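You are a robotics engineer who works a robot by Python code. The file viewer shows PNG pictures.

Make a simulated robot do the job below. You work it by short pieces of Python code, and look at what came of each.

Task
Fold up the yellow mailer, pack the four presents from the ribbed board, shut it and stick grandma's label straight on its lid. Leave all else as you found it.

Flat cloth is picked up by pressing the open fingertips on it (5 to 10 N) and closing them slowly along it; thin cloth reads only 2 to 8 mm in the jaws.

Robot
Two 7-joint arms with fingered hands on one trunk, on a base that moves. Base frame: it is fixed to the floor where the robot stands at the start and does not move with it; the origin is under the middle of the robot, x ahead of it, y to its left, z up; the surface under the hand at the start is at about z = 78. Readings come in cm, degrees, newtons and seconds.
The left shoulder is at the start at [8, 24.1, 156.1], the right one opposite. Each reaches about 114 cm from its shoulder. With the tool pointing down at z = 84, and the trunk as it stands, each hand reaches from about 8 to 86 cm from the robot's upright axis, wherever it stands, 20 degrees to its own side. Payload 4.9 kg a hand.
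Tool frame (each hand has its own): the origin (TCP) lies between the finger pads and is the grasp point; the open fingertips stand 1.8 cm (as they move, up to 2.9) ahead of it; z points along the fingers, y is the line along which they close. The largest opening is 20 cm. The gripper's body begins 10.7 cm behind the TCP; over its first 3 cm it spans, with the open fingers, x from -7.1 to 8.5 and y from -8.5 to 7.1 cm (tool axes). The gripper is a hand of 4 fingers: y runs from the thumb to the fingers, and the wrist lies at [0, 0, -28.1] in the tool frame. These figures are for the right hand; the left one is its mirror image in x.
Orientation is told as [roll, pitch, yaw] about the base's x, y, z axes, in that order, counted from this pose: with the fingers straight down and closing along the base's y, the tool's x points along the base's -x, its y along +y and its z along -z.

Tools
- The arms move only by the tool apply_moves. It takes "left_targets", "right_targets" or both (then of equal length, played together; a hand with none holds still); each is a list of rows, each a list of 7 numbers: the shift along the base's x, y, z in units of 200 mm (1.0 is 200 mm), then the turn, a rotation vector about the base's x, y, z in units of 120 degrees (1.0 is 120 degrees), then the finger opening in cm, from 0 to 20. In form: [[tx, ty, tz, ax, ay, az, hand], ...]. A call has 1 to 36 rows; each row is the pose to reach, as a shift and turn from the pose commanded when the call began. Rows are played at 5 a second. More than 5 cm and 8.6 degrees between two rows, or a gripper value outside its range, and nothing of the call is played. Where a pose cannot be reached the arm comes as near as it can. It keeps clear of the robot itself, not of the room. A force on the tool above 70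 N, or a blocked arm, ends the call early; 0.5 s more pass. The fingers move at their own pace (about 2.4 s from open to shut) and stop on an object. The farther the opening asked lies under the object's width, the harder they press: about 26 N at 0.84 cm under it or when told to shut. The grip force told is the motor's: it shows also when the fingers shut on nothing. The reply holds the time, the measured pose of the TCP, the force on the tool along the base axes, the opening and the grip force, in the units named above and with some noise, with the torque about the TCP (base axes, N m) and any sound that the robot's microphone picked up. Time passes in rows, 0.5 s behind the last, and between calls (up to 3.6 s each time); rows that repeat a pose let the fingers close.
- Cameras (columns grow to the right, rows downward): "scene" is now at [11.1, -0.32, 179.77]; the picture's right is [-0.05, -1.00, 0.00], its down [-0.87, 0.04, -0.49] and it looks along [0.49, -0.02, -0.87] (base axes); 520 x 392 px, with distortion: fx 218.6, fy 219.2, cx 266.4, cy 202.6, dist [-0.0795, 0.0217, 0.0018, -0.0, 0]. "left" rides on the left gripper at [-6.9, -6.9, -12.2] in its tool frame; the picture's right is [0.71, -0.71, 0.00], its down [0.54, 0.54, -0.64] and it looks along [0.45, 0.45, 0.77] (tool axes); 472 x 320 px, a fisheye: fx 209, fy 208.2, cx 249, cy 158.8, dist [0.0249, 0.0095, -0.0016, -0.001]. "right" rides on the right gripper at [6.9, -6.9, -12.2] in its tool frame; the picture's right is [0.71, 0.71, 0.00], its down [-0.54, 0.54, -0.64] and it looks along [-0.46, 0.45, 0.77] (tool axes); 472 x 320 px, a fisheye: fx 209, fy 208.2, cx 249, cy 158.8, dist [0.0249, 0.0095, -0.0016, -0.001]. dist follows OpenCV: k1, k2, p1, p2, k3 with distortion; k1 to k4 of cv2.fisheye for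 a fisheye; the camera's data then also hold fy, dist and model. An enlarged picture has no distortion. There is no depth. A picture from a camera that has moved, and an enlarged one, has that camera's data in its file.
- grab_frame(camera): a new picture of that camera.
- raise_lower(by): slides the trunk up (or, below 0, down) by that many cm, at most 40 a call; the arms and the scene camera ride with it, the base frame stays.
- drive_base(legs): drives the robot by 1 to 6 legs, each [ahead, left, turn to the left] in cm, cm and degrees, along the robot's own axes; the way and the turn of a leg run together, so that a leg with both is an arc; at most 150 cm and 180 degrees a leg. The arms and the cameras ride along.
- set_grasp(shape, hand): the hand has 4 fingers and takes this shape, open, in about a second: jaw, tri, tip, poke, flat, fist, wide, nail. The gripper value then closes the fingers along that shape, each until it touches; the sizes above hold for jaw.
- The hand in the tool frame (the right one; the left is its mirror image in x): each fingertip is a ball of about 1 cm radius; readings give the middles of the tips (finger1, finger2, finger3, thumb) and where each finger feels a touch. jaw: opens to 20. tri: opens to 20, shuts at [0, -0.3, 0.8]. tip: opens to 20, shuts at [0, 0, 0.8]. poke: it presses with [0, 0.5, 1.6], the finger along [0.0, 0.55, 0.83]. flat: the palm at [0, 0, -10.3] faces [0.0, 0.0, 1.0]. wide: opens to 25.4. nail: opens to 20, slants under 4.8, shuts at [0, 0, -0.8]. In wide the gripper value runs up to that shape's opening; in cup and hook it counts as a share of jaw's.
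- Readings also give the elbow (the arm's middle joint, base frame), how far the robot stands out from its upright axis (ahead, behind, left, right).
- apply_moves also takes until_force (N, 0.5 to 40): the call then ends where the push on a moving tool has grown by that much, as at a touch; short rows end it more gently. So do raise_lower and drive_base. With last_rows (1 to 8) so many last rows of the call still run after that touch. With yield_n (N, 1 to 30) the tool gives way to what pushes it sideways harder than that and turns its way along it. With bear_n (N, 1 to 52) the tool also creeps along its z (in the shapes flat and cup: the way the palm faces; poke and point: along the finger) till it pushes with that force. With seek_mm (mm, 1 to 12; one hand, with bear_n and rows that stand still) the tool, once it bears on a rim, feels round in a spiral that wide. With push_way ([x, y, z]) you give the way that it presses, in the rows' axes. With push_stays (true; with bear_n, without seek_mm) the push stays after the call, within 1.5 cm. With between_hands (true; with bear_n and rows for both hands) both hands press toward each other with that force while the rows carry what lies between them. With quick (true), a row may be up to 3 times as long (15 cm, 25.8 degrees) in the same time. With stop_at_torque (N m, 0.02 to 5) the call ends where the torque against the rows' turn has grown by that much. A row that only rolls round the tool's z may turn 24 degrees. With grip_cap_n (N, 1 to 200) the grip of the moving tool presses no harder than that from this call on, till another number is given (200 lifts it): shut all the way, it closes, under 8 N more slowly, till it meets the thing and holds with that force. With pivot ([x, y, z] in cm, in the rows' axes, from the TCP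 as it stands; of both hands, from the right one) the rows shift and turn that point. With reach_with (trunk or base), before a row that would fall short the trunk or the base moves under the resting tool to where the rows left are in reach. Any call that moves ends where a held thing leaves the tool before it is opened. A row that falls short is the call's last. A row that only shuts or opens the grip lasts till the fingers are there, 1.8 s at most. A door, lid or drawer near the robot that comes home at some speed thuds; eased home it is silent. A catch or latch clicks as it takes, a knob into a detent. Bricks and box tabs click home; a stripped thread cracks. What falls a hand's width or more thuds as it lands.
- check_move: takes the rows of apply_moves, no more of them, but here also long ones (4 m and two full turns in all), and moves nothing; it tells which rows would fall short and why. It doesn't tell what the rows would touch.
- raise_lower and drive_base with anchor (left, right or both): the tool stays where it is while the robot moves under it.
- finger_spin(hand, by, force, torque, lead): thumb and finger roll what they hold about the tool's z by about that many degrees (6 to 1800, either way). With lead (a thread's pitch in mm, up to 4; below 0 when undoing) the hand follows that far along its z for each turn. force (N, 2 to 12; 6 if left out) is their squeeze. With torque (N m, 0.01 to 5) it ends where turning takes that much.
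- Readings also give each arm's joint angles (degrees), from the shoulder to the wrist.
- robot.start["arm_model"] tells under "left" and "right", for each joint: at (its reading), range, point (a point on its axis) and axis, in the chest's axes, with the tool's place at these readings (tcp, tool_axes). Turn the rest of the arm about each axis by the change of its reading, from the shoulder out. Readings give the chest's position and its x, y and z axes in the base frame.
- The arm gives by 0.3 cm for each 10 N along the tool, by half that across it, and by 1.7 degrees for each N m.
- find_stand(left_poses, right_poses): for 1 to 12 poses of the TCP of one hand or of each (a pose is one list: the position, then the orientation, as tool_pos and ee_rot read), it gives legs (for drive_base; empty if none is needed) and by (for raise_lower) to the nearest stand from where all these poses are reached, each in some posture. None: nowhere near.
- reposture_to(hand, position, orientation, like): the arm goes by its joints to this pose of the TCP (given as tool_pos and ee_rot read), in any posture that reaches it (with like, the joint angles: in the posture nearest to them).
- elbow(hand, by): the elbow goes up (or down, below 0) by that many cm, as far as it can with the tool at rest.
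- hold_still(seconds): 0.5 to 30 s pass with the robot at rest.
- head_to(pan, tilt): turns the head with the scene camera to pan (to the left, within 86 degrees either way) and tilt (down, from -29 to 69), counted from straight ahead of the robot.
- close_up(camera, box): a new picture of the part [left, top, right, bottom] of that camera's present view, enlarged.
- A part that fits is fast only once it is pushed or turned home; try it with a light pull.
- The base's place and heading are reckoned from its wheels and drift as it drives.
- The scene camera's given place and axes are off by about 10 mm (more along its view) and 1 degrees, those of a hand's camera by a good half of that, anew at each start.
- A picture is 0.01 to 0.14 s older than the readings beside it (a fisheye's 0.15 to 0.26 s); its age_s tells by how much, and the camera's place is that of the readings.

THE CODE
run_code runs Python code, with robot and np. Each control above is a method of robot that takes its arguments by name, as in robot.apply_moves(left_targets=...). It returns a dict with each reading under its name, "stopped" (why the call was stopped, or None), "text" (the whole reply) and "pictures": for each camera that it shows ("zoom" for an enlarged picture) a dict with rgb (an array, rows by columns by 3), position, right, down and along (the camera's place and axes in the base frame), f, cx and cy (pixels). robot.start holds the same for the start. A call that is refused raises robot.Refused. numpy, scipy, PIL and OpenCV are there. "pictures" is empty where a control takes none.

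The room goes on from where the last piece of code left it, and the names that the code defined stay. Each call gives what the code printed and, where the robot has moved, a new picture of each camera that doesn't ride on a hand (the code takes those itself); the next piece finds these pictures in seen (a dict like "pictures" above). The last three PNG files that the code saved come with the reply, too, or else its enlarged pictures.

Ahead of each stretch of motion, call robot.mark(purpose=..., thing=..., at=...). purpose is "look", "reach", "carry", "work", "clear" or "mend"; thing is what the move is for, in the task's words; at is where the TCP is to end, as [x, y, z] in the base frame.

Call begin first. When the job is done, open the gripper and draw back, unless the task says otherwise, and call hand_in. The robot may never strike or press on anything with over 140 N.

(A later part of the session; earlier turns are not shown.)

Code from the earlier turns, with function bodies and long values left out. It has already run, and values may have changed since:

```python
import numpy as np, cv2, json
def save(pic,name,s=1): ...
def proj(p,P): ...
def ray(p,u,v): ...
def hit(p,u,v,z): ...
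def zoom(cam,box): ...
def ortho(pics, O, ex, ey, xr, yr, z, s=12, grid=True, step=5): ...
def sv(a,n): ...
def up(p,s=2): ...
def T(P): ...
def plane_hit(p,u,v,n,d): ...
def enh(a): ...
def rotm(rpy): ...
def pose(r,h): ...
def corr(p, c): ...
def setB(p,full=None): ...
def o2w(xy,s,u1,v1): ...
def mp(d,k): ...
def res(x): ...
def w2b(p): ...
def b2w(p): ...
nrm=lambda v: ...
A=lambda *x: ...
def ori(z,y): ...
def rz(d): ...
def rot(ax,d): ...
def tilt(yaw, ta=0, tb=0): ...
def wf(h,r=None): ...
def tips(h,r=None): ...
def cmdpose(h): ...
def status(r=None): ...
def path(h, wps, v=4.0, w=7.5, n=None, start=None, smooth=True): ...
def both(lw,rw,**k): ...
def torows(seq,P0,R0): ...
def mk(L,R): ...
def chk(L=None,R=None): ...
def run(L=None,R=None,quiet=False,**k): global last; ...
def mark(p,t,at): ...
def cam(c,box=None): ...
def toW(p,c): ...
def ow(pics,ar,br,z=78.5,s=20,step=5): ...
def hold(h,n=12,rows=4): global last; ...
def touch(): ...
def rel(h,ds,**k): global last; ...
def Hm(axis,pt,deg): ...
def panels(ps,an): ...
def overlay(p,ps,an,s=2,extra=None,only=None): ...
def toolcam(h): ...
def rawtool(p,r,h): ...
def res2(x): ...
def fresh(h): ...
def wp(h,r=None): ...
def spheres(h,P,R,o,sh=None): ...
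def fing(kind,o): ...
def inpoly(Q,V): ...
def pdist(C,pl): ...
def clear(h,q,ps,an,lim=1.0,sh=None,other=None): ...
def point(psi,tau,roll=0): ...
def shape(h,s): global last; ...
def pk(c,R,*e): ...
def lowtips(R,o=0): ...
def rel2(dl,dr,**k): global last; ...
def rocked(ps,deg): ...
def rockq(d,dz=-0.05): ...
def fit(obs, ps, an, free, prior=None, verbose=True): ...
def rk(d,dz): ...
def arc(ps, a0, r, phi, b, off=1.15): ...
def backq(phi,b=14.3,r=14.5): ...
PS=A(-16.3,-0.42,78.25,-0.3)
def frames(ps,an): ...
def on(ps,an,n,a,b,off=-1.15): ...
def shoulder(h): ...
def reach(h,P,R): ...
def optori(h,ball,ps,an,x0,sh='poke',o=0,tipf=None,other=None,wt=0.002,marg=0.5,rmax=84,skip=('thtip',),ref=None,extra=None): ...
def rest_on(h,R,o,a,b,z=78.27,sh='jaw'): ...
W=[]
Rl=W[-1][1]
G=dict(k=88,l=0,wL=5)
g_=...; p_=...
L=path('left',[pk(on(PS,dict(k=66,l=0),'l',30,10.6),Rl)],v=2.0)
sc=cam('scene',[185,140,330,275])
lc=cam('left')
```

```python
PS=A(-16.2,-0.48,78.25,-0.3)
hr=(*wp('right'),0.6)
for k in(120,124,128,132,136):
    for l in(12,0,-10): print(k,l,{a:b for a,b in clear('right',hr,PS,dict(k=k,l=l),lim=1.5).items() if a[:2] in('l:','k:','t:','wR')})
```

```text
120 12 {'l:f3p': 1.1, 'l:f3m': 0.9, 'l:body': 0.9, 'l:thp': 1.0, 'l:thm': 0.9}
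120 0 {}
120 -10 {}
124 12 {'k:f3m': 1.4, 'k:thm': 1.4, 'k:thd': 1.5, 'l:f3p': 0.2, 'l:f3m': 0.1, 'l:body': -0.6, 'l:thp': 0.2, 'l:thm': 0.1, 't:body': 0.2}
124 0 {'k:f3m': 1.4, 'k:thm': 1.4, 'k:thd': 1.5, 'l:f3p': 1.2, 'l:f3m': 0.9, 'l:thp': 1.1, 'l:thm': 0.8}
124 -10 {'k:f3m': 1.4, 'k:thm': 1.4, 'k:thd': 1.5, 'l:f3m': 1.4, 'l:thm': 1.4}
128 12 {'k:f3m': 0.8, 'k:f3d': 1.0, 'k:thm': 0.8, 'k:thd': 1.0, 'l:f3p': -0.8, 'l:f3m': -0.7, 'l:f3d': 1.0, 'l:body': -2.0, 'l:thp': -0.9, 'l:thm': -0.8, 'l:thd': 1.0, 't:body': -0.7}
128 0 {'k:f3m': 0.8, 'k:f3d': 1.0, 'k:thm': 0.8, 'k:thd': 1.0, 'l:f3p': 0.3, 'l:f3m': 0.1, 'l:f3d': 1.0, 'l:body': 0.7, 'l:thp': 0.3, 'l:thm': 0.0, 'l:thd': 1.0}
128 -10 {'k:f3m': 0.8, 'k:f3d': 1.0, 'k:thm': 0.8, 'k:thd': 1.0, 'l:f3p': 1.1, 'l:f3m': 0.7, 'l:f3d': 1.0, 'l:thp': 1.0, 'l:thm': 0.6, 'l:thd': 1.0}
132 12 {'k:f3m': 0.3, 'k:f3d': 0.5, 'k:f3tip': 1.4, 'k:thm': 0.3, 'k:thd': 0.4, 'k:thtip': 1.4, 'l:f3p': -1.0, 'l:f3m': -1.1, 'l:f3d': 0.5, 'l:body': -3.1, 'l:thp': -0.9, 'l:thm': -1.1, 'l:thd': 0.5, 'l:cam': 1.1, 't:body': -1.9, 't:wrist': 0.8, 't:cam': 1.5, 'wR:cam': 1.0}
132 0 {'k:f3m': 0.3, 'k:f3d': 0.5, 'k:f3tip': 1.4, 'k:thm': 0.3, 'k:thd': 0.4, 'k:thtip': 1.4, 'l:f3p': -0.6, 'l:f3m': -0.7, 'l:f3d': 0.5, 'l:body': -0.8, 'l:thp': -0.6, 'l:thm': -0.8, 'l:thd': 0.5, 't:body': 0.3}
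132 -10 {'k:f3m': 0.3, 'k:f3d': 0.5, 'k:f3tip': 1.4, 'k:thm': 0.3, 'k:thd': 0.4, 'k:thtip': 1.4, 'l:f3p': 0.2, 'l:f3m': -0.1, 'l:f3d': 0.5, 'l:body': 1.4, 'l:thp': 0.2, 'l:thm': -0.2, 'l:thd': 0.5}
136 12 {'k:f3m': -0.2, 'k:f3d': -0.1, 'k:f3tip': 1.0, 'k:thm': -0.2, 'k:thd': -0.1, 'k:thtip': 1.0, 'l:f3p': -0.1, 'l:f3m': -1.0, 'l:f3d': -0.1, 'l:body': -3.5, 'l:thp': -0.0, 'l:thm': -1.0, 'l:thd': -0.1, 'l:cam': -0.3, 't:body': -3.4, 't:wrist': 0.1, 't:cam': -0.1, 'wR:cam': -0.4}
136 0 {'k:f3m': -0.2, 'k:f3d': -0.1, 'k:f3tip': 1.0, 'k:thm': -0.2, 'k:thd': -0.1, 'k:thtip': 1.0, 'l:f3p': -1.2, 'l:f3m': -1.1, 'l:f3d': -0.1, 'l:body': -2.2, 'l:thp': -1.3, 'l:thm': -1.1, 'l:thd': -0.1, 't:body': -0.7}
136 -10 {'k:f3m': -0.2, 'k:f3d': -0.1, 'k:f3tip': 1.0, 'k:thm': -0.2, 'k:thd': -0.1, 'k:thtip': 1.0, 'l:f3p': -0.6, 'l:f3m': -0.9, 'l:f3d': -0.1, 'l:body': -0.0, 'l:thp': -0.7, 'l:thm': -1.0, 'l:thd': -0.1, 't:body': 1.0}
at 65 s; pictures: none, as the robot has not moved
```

```python
x=A(-88,66,25); W=[]
for an in [dict(k=64,l=0,wL=7),dict(k=78,l=4,wL=7),dict(k=96,l=7,wL=7),dict(k=86,l=0,wL=7)]:
    c=on(PS,an,'l',30.6,10.0); x,f=optori('left',c,PS,an,x,other=hr); W.append(pk(c,point(*x))); print(x,round(f,2),clear('left',W[-1],PS,an,lim=.6))
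for k in(90,94,98): print(k,clear('left',W[-1],PS,dict(k=k,wL=7),lim=.6))
```

```text
[-84.59  64.08  23.18] 0.04 {'l:thd': 0.2, 'l:thtip': 0.1, 't:thd': 0.4, 't:thtip': 0.3, 'wL:f1tip': 0.5, 'wL:thd': 0.2, 'wL:thtip': 0.5}
[-84.59  64.08  23.18] 0.0 {'l:thd': 0.2, 'l:thtip': 0.1, 't:f2d': 0.5, 't:thd': 0.4, 't:thtip': 0.3, 'wL:thd': 0.2, 'wL:thtip': 0.5}
[-89.98  73.51  16.89] 0.32 {'l:thd': 0.1, 'l:thtip': 0.1, 't:f2d': 0.5, 't:thd': 0.5, 't:thtip': 0.4, 'wL:thm': 0.5, 'wL:thd': 0.2, 'wL:thtip': 0.5}
[-89.38  74.92  17.64] 0.01 {'l:thd': 0.2, 'l:thtip': 0.1, 't:f2d': 0.5, 't:thd': 0.6, 't:thtip': 0.4, 'wL:f1tip': 0.5, 'wL:thd': 0.3, 'wL:thtip': 0.5}
90 {'wL:f1d': -0.3, 'wL:f1tip': -0.4}
94 {'wL:f1m': 0.1, 'wL:f1d': -0.9}
98 {'wL:f1m': -0.9, 'wL:f1d': -0.2}
at 65 s; pictures: none, as the robot has not moved
```

```python
Rq=point(-88,76,14)
for k,l in[(64,0),(80,5),(96,7),(84,0),(110,12),(130,12),(150,12)]:
    q=pk(on(PS,dict(k=k,l=l),'t',33.2,10.0),Rq)
    print(k,round(reach('left',*q[:2]),1),[{a:b for a,b in clear('left',q,PS,dict(k=k+d,l=l,wL=7),lim=.5).items() if ':th' not in a} for d in(0,4,8,12,18)])
```

```text
64 83.9 [{}, {'wL:f1d': 0.3}, {'wL:f1m': -0.4, 'wL:f1d': -0.6}, {'wL:f1p': 0.2, 'wL:f1m': -0.6}, {'wL:f1m': -0.2}]
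80 76.0 [{}, {}, {}, {}, {}]
96 70.2 [{}, {}, {}, {}, {}]
84 75.7 [{}, {}, {}, {}, {}]
110 66.8 [{}, {}, {}, {}, {}]
130 66.4 [{}, {}, {}, {}, {}]
150 70.0 [{}, {}, {}, {}, {}]
at 65 s; pictures: none, as the robot has not moved
```

```python
def tq(k,l,b=10.0,a=33.2,t=0): return pk(on(PS,dict(k=k,l=l,t=t),'t',a,b),Rq)
mark('mend','yellow mailer back wall',tq(97,7)[0])
L=path('left',[tq(63,0,12.5),tq(65,0),tq(80,5),tq(97,7),tq(90,1),tq(82,0)],v=2.2)
for l in L[:4]: print(clear('left',l,PS,dict(k=66,wL=7),lim=.3))
print(chk(L)['text'][:60]); run(L=L+[L[-1]]); touch()
sc=cam('scene',[185,140,330,275]); lc=cam('left'); G=dict(k=82,l=0,wL=7)
sv(overlay(sc,PS,G,2.2),'a.png'); sv(overlay(lc,PS,G,2.4),'b.png')
```

```text
{'wL:f1d': -0.2}
{'wL:f1d': 0.2}
{}
{}
every row is in reach
left fingertips at the last pose, as n
t 68.5 stopped: None {'right_still pressing with': 17, 'right_touch': [[1.95, 0.52, 1.43], [0.46, 1.93, 1.41], None, None], "left joints allow a turn about the tool's z of": [60.0, -280.0]}
left [ -3.5   10.59 102.98] z [ 0.02 -0.97 -0.25] y [-0.23 -0.25  0.94] F [ 0.4  -0.14  0.8 ] M [-0.03 -0.04  0.03] open 0.01 grip 0.1 q [-0.9, 21.5, 23.5, 67.7, 65.6, -107.6, -111.0] elb [-43.    23.76 115.78]
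right [-15.26  -1.7   80.59] z [ 0.78  0.   -0.62] y [-0.44  0.71 -0.55] F [-2.01 -0.21 15.8 ] M [0.05 0.05 0.  ] open 0.65 grip 0.1 q [-31.9, -10.9, -8.4, 87.9, -48.6, -43.8, -69.7] elb [-67.24 -27.43 111.57]
[('right_touch', [[1.95, 0.52, 1.43], [0.46, 1.93, 1.41], None, None])]
at 68 s; pictures: scene, a.png, b.png
```

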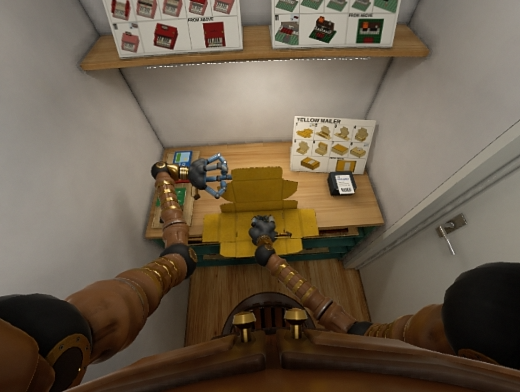

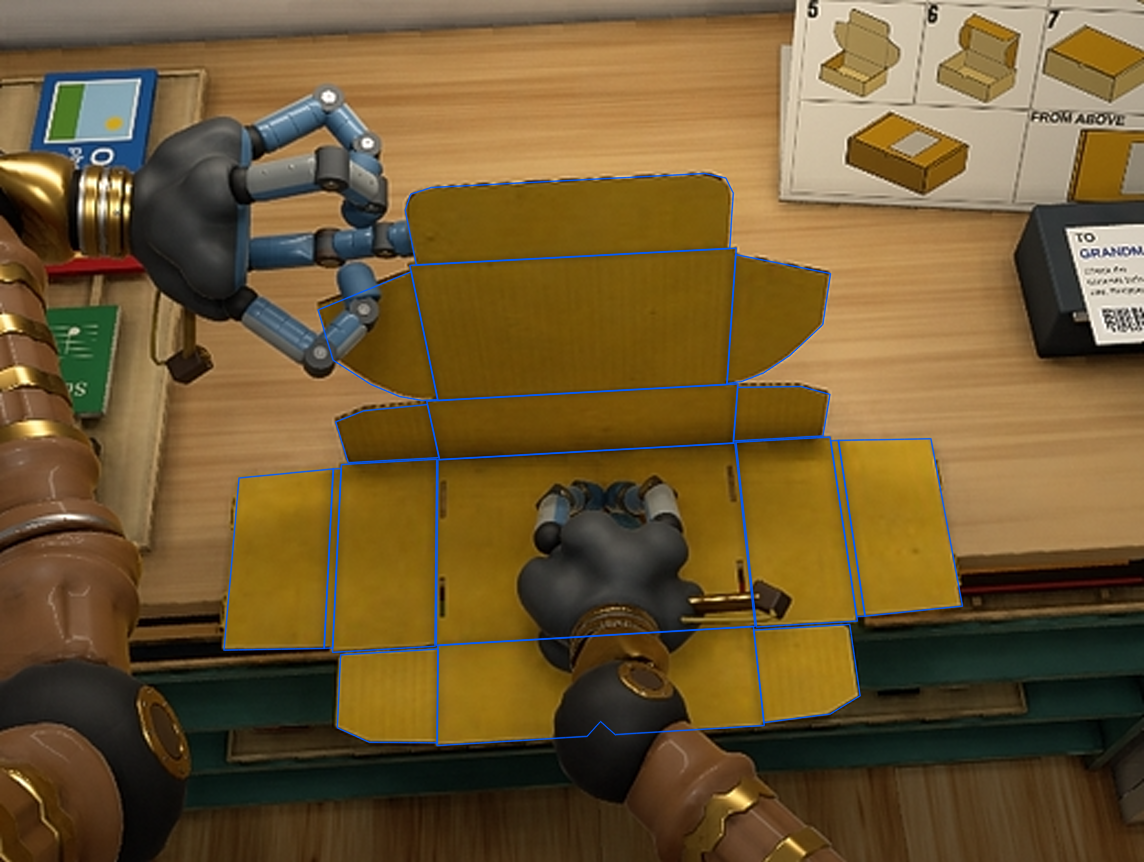

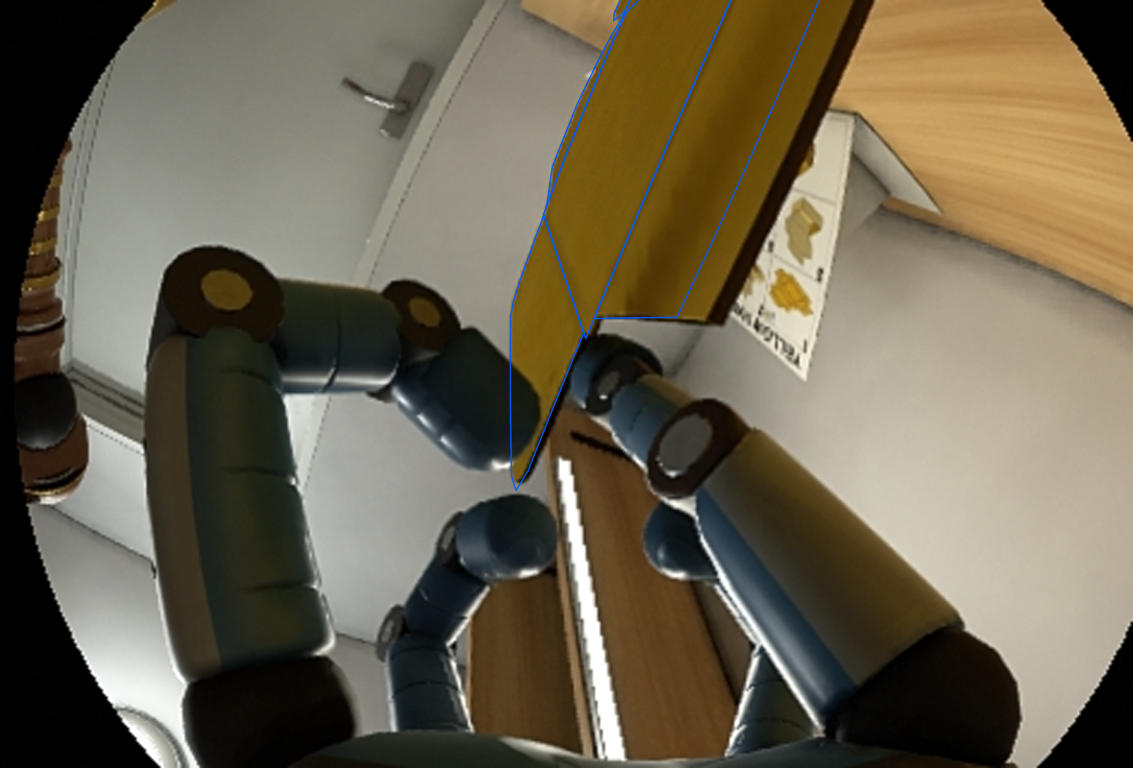

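```python
RS=tilt(45,0,18); o_=6
C,r_,nm=spheres('right',np.zeros(3),RS,o_,'jaw'); tp=C[[i for i,n in enumerate(nm) if n.endswith('tip')]]; low=tp[np.argsort(tp[:,2])[:2]].mean(0)
Ph=on(PS,{},'floor',3.0,-27.0,1.15)-low; print(Ph)
R=path('right',[(A(-16.5,-4,83),tilt(45,45,3),1.5),(A(-16,-19,84),tilt(45,12,14),5),(Ph+A(0,0,0.6),RS,o_,2)])
hl=(*wp('left'),0)
for r_ in R: print(clear('right',r_,PS,dict(k=82),other=hl,lim=1.2))
hr=(Ph,RS,o_)
for k in(90,100,110,120,130,140,150,160): print(k,{a:b for a,b in clear('right',hr,PS,dict(k=k,l=12),lim=1.5).items() if a[:2] not in('iR','ta','rR')},{a:b for a,b in clear('left',tq(k,12,t=3),PS,dict(k=k,l=12,t=3),lim=.6,other=hr).items() if ':th' not in a})
print(chk(R=R)['text'][:100],chk(L=path('left',[tq(k,12) for k in(100,120,140,155)]))['text'][:200])
```

```text
[-13.34 -25.07  81.08]
{}
{}
{}
{}
{}
{}
{}
{}
{}
{'iR:f1tip': 0.7, 'iR:thtip': 0.7, 'table:f1tip': 0.9}
90 {'ekR:f3m': 0.7, 'ekR:f3d': 1.0} {}
100 {'ekR:f3m': 0.5, 'ekR:f3d': 0.7, 'ekR:f3tip': 1.5} {}
110 {'ekR:f3m': 0.9, 'ekR:f3d': 0.7, 'ekR:f3tip': 1.2} {}
120 {'ekR:f3d': 0.8, 'ekR:f3tip': 0.9} {}
130 {'ekR:f3d': 1.0, 'ekR:f3tip': 0.9} {}
140 {'ekR:f3d': 1.4, 'ekR:f3tip': 1.0} {}
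150 {'ekR:f3tip': 1.3} {}
160 {} {}
every row is in reach
right fingertips at the last pose, as now bent (base frame): [[45.6, -17.1, 80 every row is in reach
left fingertips at the last pose, as now bent (base frame): [[44.5, 27.9, 86.4], [46.4, 25.9, 90.5], [50.5, 24.9, 88.1], [45.7, 22.2, 86.1]]
at 68 s; pictures: scene
```

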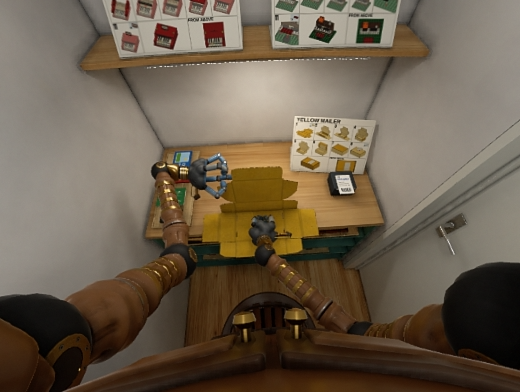

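```python
Ph=on(PS,{},'floor',2.6,-27.3,1.15)-low
R=path('right',[(A(-16.5,-4,83),tilt(45,45,3),1.5),(A(-16,-19,84),tilt(45,12,14),5),(Ph+A(0,0,0.3),RS,o_,2)])
mark('reach','yellow mailer right side flap',Ph); run(R=R,quiet=True); hold('right',25,5)
print([clear('left',tq(k,12,t=3),PS,dict(k=k,l=12,t=3),lim=.3) for k in(120,142)])
mark('work','yellow mailer back wall',tq(142,12)[0])
L=path('left',[tq(k,l,t=l/4) for k,l in[(97,6),(112,10),(127,12),(142,12)]],v=2.4); run(L=L+[L[-1]]*2); touch()
sc=cam('scene',[185,165,330,300]); lc=cam('left'); G=dict(k=142,l=12,t=3)
sv(overlay(sc,PS,G,2.2),'a.png'); sv(overlay(lc,PS,G,2.4),'b.png'); sv(overlay(cam('right'),PS,G,2.4),'c.png')
```

```text
t 72.6 stopped: None {'left_mean force': [0.17, -0.05, -0.08], 'right_mean force': [-2.38, -1.62, 19.56], 'right_still pressing with': 25, 'right_touch': [[3.76, -0.42, 1.8], None, None, [0.63, -3.8, 1.73]], "right joints allow a turn about the tool's z of": [360.0, -20.0]}
left [ -3.6   10.66 102.84] z [ 0.02 -0.97 -0.25] y [-0.23 -0.25  0.94] F [ 0.27 -0.32  0.3 ] M [-0.    0.01  0.03] open 0.01 grip 0.0 q [-1.0, 21.5, 23.5, 67.7, 65.7, -107.6, -111.0] elb [-43.31  23.86 115.72]
right [-13.72 -25.6   80.93] z [ 0.    0.29 -0.96] y [-0.71  0.68  0.2 ] F [-3.02 -2.92 25.5 ] M [-0.68 -0.14 -0.1 ] open 6.01 grip 0.1 q [-16.9, 6.5, 29.5, 84.3, 13.6, -93.3, -147.3] elb [-54.14 -24.93 111.95]
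[{'t:thd': -0.1, 't:thtip': 0.0}, {'t:thd': -0.2, 't:thtip': -0.0}]
t 75.8 stopped: None {'left_mean force': [0.47, -0.15, 1.06], 'left_touch': [None, None, None, [-0.53, -1.09, 0.32]], 'right_mean force': [-3.55, 2.02, 24.4], 'right_still pressing with': 25, 'right_touch': [[3.7, -0.66, 1.89], None, None, [0.58, -4.01, 1.86]], "left joints allow a turn about the tool's z of": [50.0, -290.0]}
left [-29.6   10.46  91.48] z [ 0.03 -0.97 -0.24] y [-0.23 -0.24  0.94] F [0.32 0.49 2.2 ] M [ 0.   -0.03  0.01] open 0.01 grip 0.1 q [-7.8, -11.3, 25.2, 87.4, 77.4, -101.8, -120.5] elb [-67.86  25.32 111.53]
right [-13.73 -25.44  81.03] z [ 0.    0.3  -0.96] y [-0.7   0.68  0.21] F [-3.39  1.24 24.  ] M [-0.55 -0.09 -0.11] open 6.01 grip 0.1 q [-16.8, 6.7, 29.5, 84.1, 13.6, -93.5, -147.2] elb [-54.32 -24.77 111.96]
[('left_touch', [None, None, None, [-0.53, -1.09, 0.32]]), ('right_touch', [[3.7, -0.66, 1.89], None, None, [0.58, -4.01, 1.86]])]
at 76 s; pictures: scene, a.png, b.png, c.png
```

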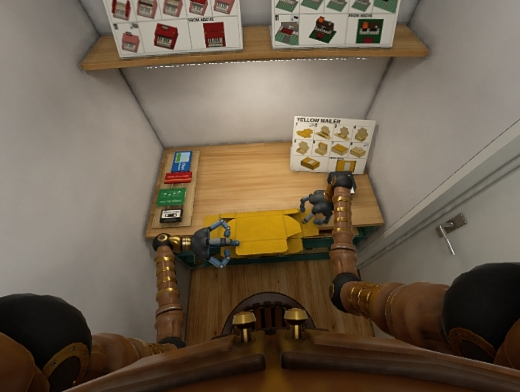

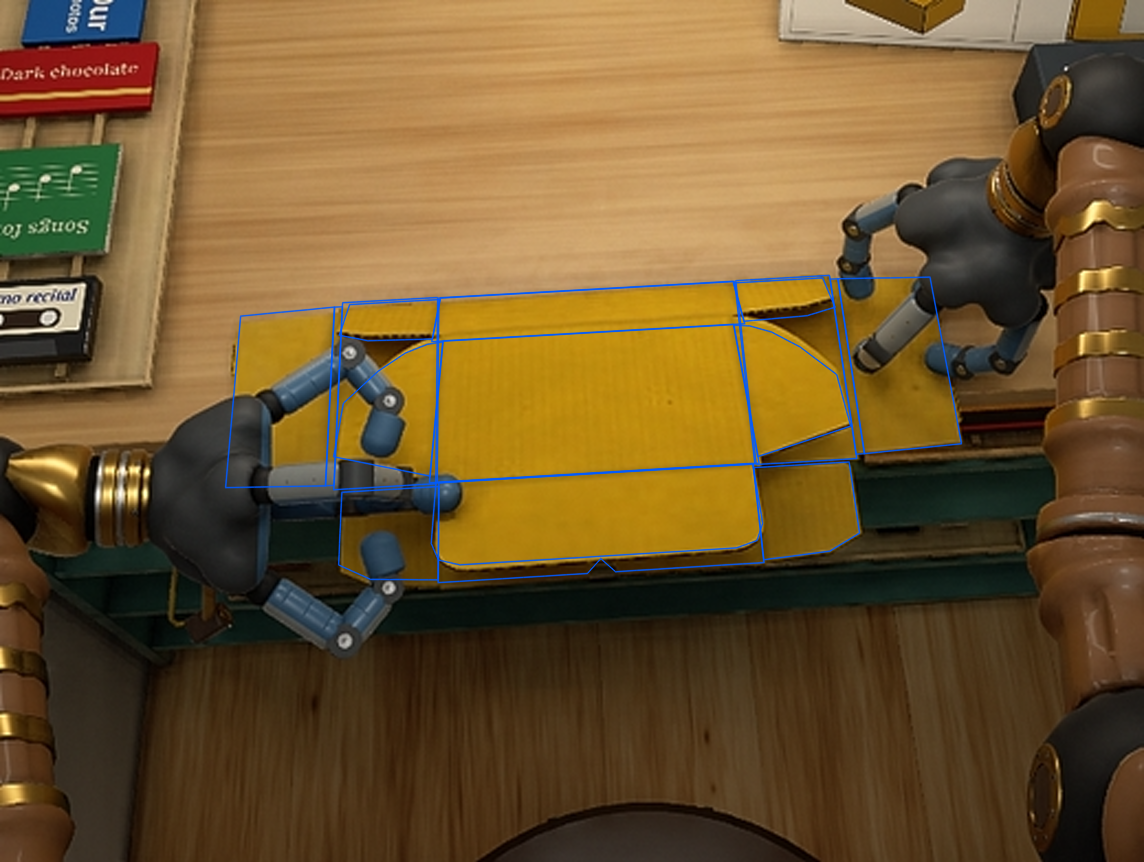

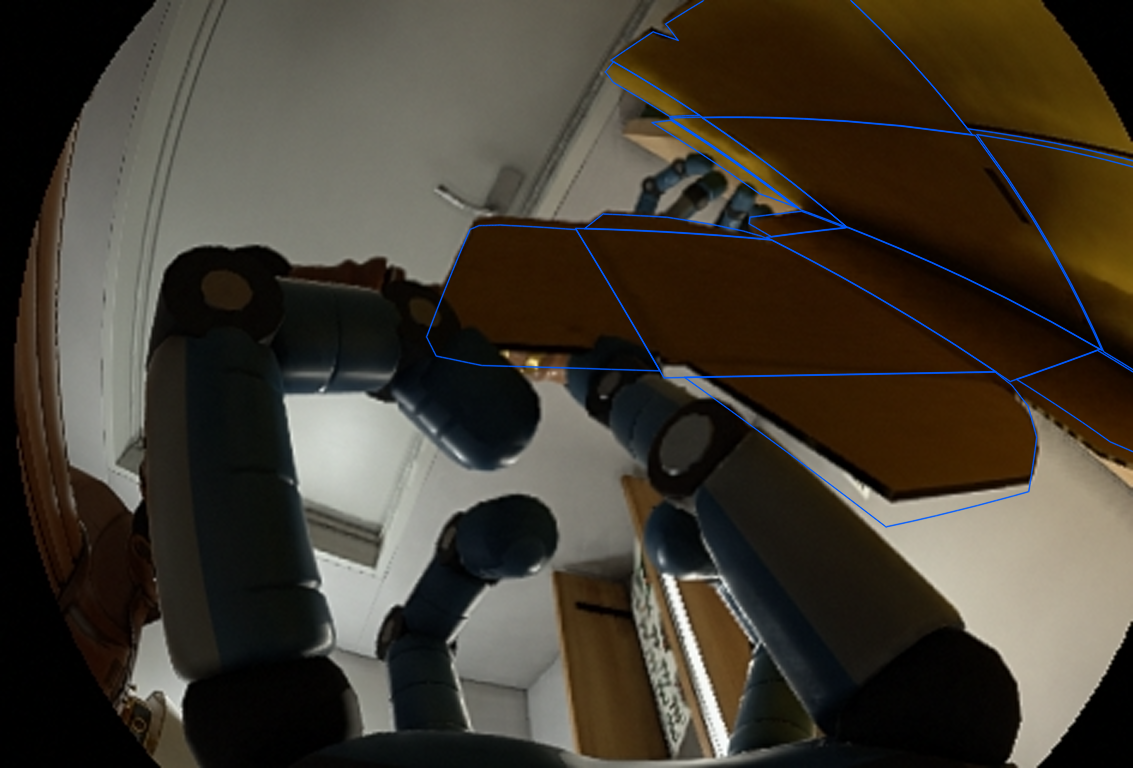

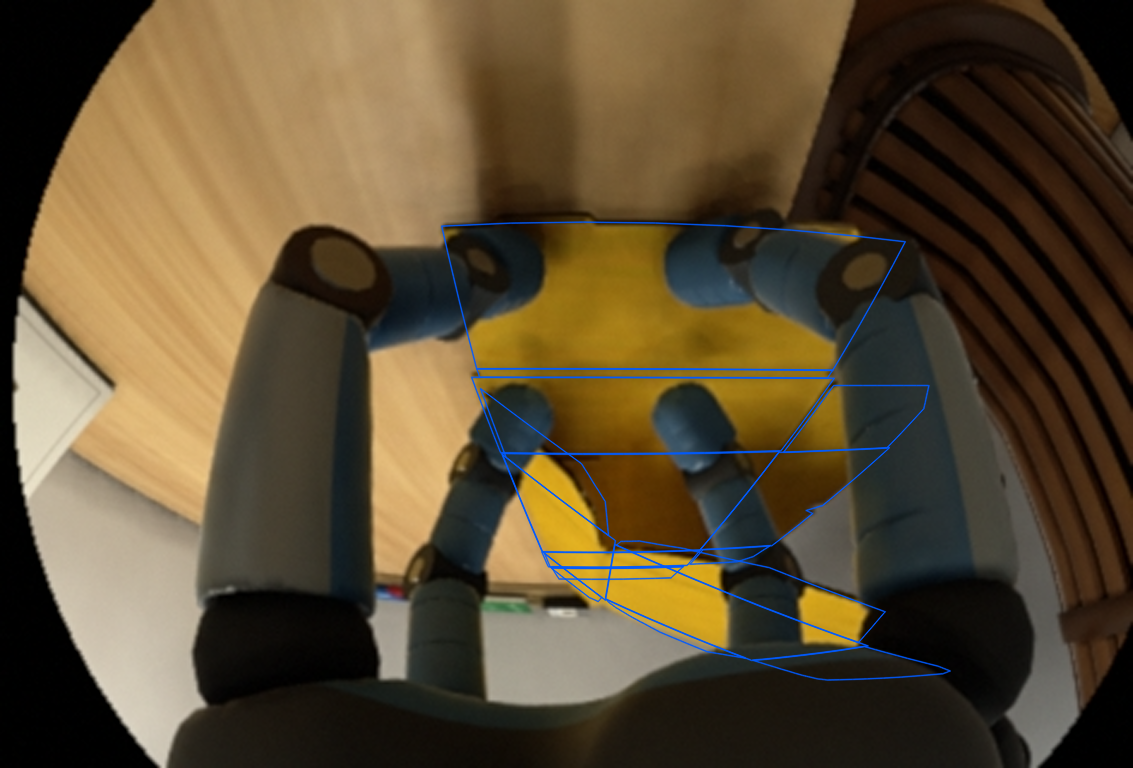

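```python
p_,g_=fit([(sc,2.2,[('l',1,(758,465)),('wR',5,(851,427)),('t',(3,4),(600,559)),('ekR',3,(831,300)),('ekL',3,(342,332)),('k',(1,2),(600,325)),('iR',1,(961,443))]),
 (lc,2.4,[('wL',5,(890,498)),('l',2,(660,360)),('wL',4,(1030,483)),('wL',0,(995,372))])],PS,G,['a','b','k','l','t','wL'],prior=dict(t=2))
mark('clear','yellow mailer back wall',tq(76,0)[0])
L=path('left',[tq(k,l,t=l/4) for k,l in[(127,9),(112,6),(97,2),(86,0),(76,0)]],v=3); run(L=L+[L[-1]]); touch()
sc=cam('scene',[185,140,330,275]); lc=cam('left'); G=dict(k=85,l=0,wL=2)
sv(overlay(sc,PS,G,2.2),'a.png'); sv(overlay(lc,PS,G,2.4),'b.png')
```

```text
{'a': (-16.12, 0.1), 'b': (-0.59, 0.1), 'k': (139.98, 1.2), 'l': (16.64, 1.6), 't': (2.0, 1.6), 'wL': (1.93, 1.3)} rms cm 0.13
t 78.8 stopped: None {'right_still pressing with': 25, 'right_touch': [[3.71, -0.56, 1.93], None, None, [0.58, -4.05, 1.89]], "left joints allow a turn about the tool's z of": [60.0, -290.0]}
left [ -0.75  10.64 101.99] z [ 0.03 -0.97 -0.24] y [-0.23 -0.24  0.94] F [ 0.67 -0.45 -0.1 ] M [-0.04  0.03 -0.02] open 0.01 grip 0.1 q [-0.2, 25.9, 24.2, 60.0, 63.0, -106.4, -114.8] elb [-40.23  24.15 117.55]
right [-13.69 -25.47  81.02] z [-0.    0.3  -0.95] y [-0.71  0.67  0.21] F [-2.46  0.02 24.3 ] M [-0.61  0.04 -0.06] open 5.95 grip 0.1 q [-16.8, 6.6, 29.5, 84.3, 13.7, -93.6, -147.3] elb [-54.37 -24.67 111.77]
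[('right_touch', [[3.71, -0.56, 1.93], None, None, [0.58, -4.05, 1.89]])]
at 79 s; pictures: scene, a.png, b.png
```

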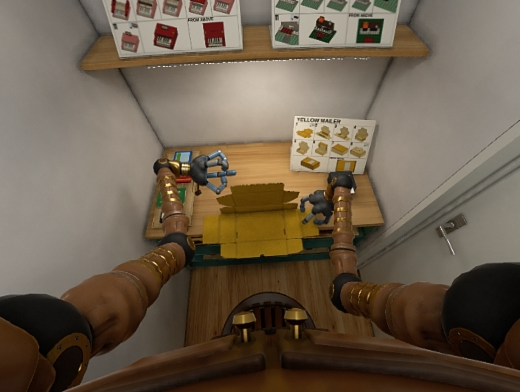

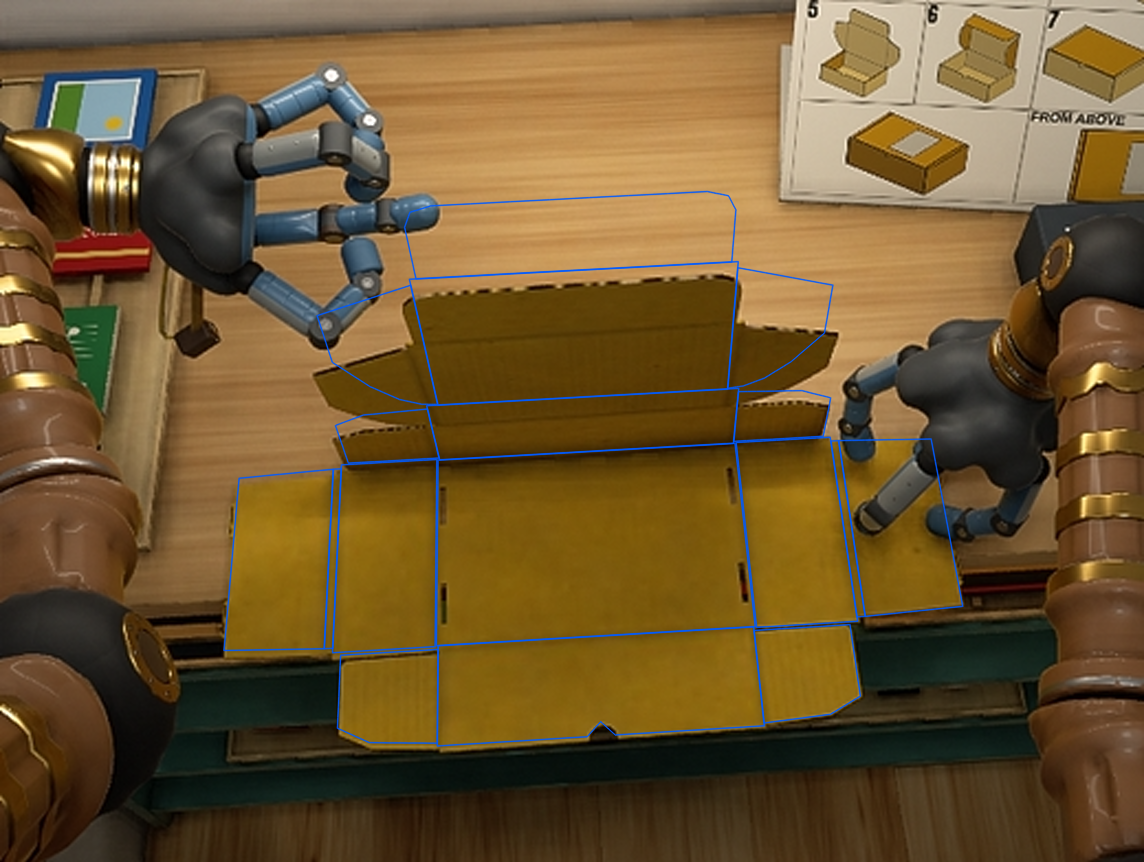

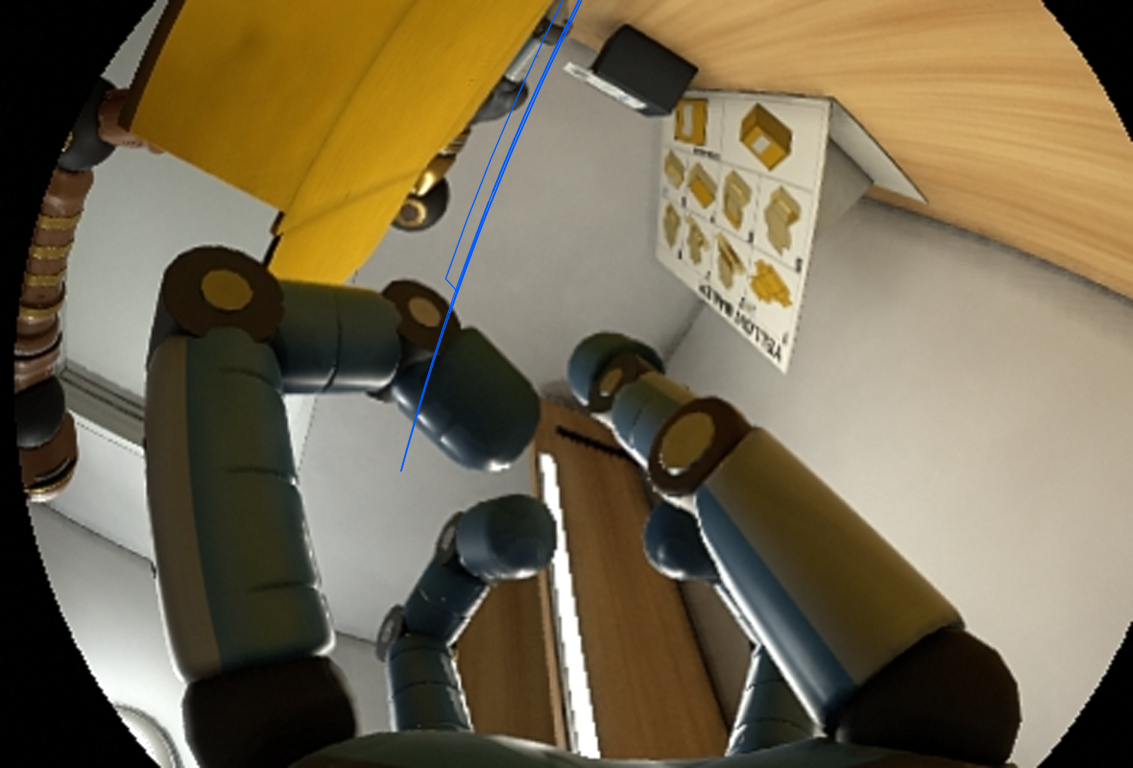

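```python
p_,g_=fit([(sc,2.2,[('wR',5,(836,334)),('wL',5,(314,375)),('t',(3,4),(580,286)),('ekR',3,(828,405)),('ekL',3,(334,439)),('iL',1,(224,655)),('iR',1,(961,606)),('oL',2,(337,474)),('f',5,(438,749))]),
 (lc,2.4,[('wL',5,(123,128)),('l',2,(272,234)),('wL',6,(281,211))])],PS,dict(k=97),['a','b','yaw','k','l','t','wL','wR'],prior=dict(t=1))
z0=cam('scene',[225,165,305,225])
last=robot.hold_still(seconds=3); print(last['clock'])
z1=cam('scene',[225,165,305,225])
sv(np.vstack([overlay(z0,p_,g_,1.6),overlay(z1,p_,g_,1.6)]),'a.png')
```

```text
{'a': (-16.46, 0.1), 'b': (-0.39, 0.1), 'yaw': (0.42, 0.2), 'k': (92.44, 1.4), 'l': (7.14, 1.9), 't': (-0.82, 1.0), 'wL': (4.15, 1.4), 'wR': (-1.04, 1.6)} rms cm 0.1
81.8
at 82 s; pictures: scene, a.png
```

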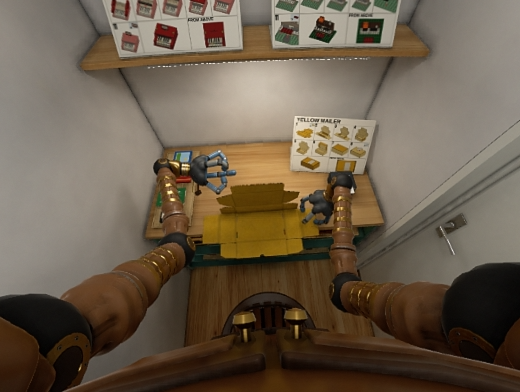

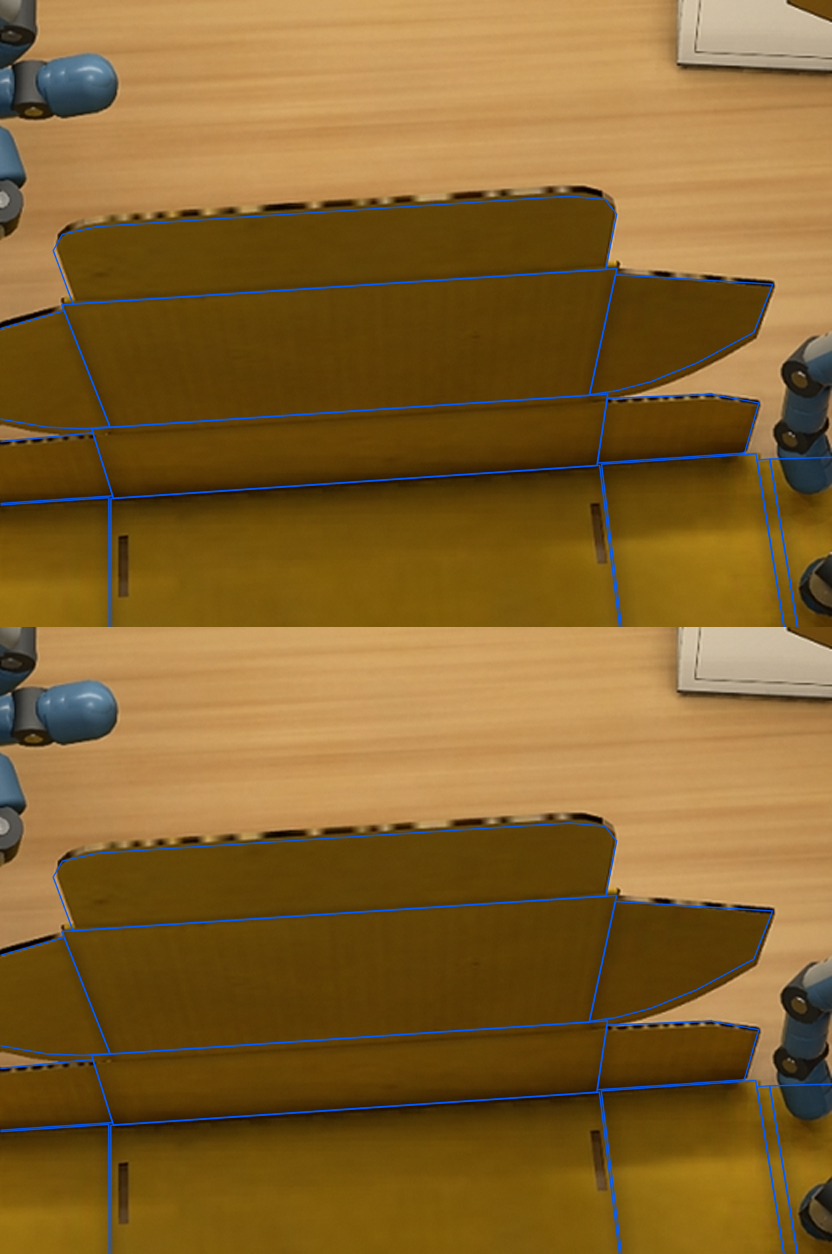

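```python
PS=A(-16.4,-0.42,78.25,0.3); G=dict(k=93,l=6,wL=4)
hr=(*wp('right'),6)
x=A(-55,62,0); W=[]
for an in [dict(k=93,l=6),dict(k=80,l=-3),dict(k=67,l=-7),dict(k=55,l=-11),dict(k=43,l=-14)]:
    c=on(PS,an,'l',29.5,8.5,1.15); x,f=optori('left',c,PS,an,x,other=hr,rmax=83); W.append(pk(c,point(*x))); print(c,x,round(f,2),reach('left',*W[-1][:2]),clear('left',W[-1],PS,an,lim=.6))
```

```text
[-12.11   8.1   99.39] [-54.01  63.05  11.62] 0.28 57.159478270180315 {'l:thd': 0.5, 'l:thtip': 0.1, 't:f2m': 0.5, 't:f2d': 0.5, 'wL:f3d': 0.5, 'wL:f3tip': 0.5}
[-5.14  8.14 99.54] [-54.01  63.05  11.62] 0.0 61.708508789645585 {'l:thd': 0.5, 'l:thtip': 0.1}
[ 0.44  8.17 97.88] [-54.01  63.05  11.62] 0.0 66.84533015070487 {'l:thd': 0.4, 'l:thtip': 0.1}
[ 5.06  8.19 95.01] [-54.01  63.05  11.62] 0.0 72.17222742491333 {'l:thd': 0.3, 'l:thtip': 0.1}
[ 8.66  8.21 91.26] [-54.01  63.05  11.62] 0.0 77.34150338791373 {'l:thm': 0.6, 'l:thd': 0.2, 'l:thtip': 0.1, 'wL:thm': 0.6, 'wL:thd': 0.6}
at 82 s; pictures: none, as the robot has not moved
```

```python
Rb=point(-54,63,12)
def bq(k,l,off=1.15): return pk(on(PS,dict(k=k,l=l),'l',29.5,8.5,off),Rb)
go=[pk(A(-4,14.5,104),point(-80,73,13)),pk(A(-12,15.5,104),point(-66,68,12)),pk(A(-15,12,101),Rb),bq(93,6,1.8)]
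L=path('left',go+[bq(80,-3),bq(67,-7),bq(52,-12),bq(68,-5),bq(84,0),bq(96,3)],v=3)
for l in L[:11]: print({a:b for a,b in clear('left',l,PS,G,lim=.6).items()})
print(len(L),chk(L)['text'][:50])
```

```text
{}
{}
{}
{}
{}
{}
{}
{}
{'l:thd': -0.3, 'l:thtip': -0.7, 't:f2m': -0.3, 't:f2d': -0.3, 't:f2tip': 0.5, 'wL:f3tip': 0.4}
{'l:thm': -0.1, 'l:thd': 0.4, 't:f2p': 0.5, 't:f2tip': 0.4, 'wL:thp': -0.3, 'wL:thm': -1.0, 'wL:thd': 0.5}
{'l:f1m': 0.2, 'l:f1d': -1.1, 'l:f1tip': 0.0, 't:f1d': 0.2, 't:f1tip': 0.4, 'wL:f1tip': 0.4, 'wL:thp': -0.0}
22 every row is in reach
left fingertips at the last
at 82 s; pictures: scene
```

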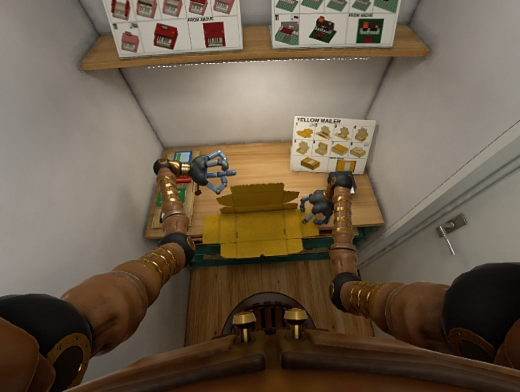

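```python
mark('work','yellow mailer lid',bq(52,-12)[0]); run(L=L); touch()
sc=cam('scene',[185,140,330,275]); lc=cam('left'); G=dict(k=85,l=0,wL=2)
sv(overlay(sc,PS,G,2.2),'a.png'); sv(overlay(lc,PS,G,2.4),'b.png');  sv(overlay(cam('right'),PS,G,2.4),'c.png')
```

```text
t 86.6 stopped: None {'right_still pressing with': 25, 'right_touch': [[3.85, -0.63, 1.91], None, None, [0.64, -4.1, 1.91]], "left joints allow a turn about the tool's z of": [90.0, -250.0]}
left [-13.05   8.74  99.77] z [ 0.52 -0.72 -0.46] y [ 0.09 -0.49  0.87] F [ 1.25 -0.28 -0.1 ] M [ 0.02 -0.    0.03] open 0.01 grip 0.1 q [-10.3, -13.1, 16.4, 109.7, 59.7, -66.6, -80.2] elb [-68.96  25.08 111.77]
right [-13.75 -25.38  81.08] z [ 0.    0.29 -0.96] y [-0.71  0.68  0.21] F [-1.48  0.06 26.5 ] M [-0.65  0.14 -0.06] open 6.01 grip 0.1 q [-16.7, 7.0, 29.4, 83.8, 13.4, -93.6, -147.3] elb [-53.96 -25.   112.15]
[('right_touch', [[3.85, -0.63, 1.91], None, None, [0.64, -4.1, 1.91]])]
at 87 s; pictures: scene, a.png, b.png, c.png
```

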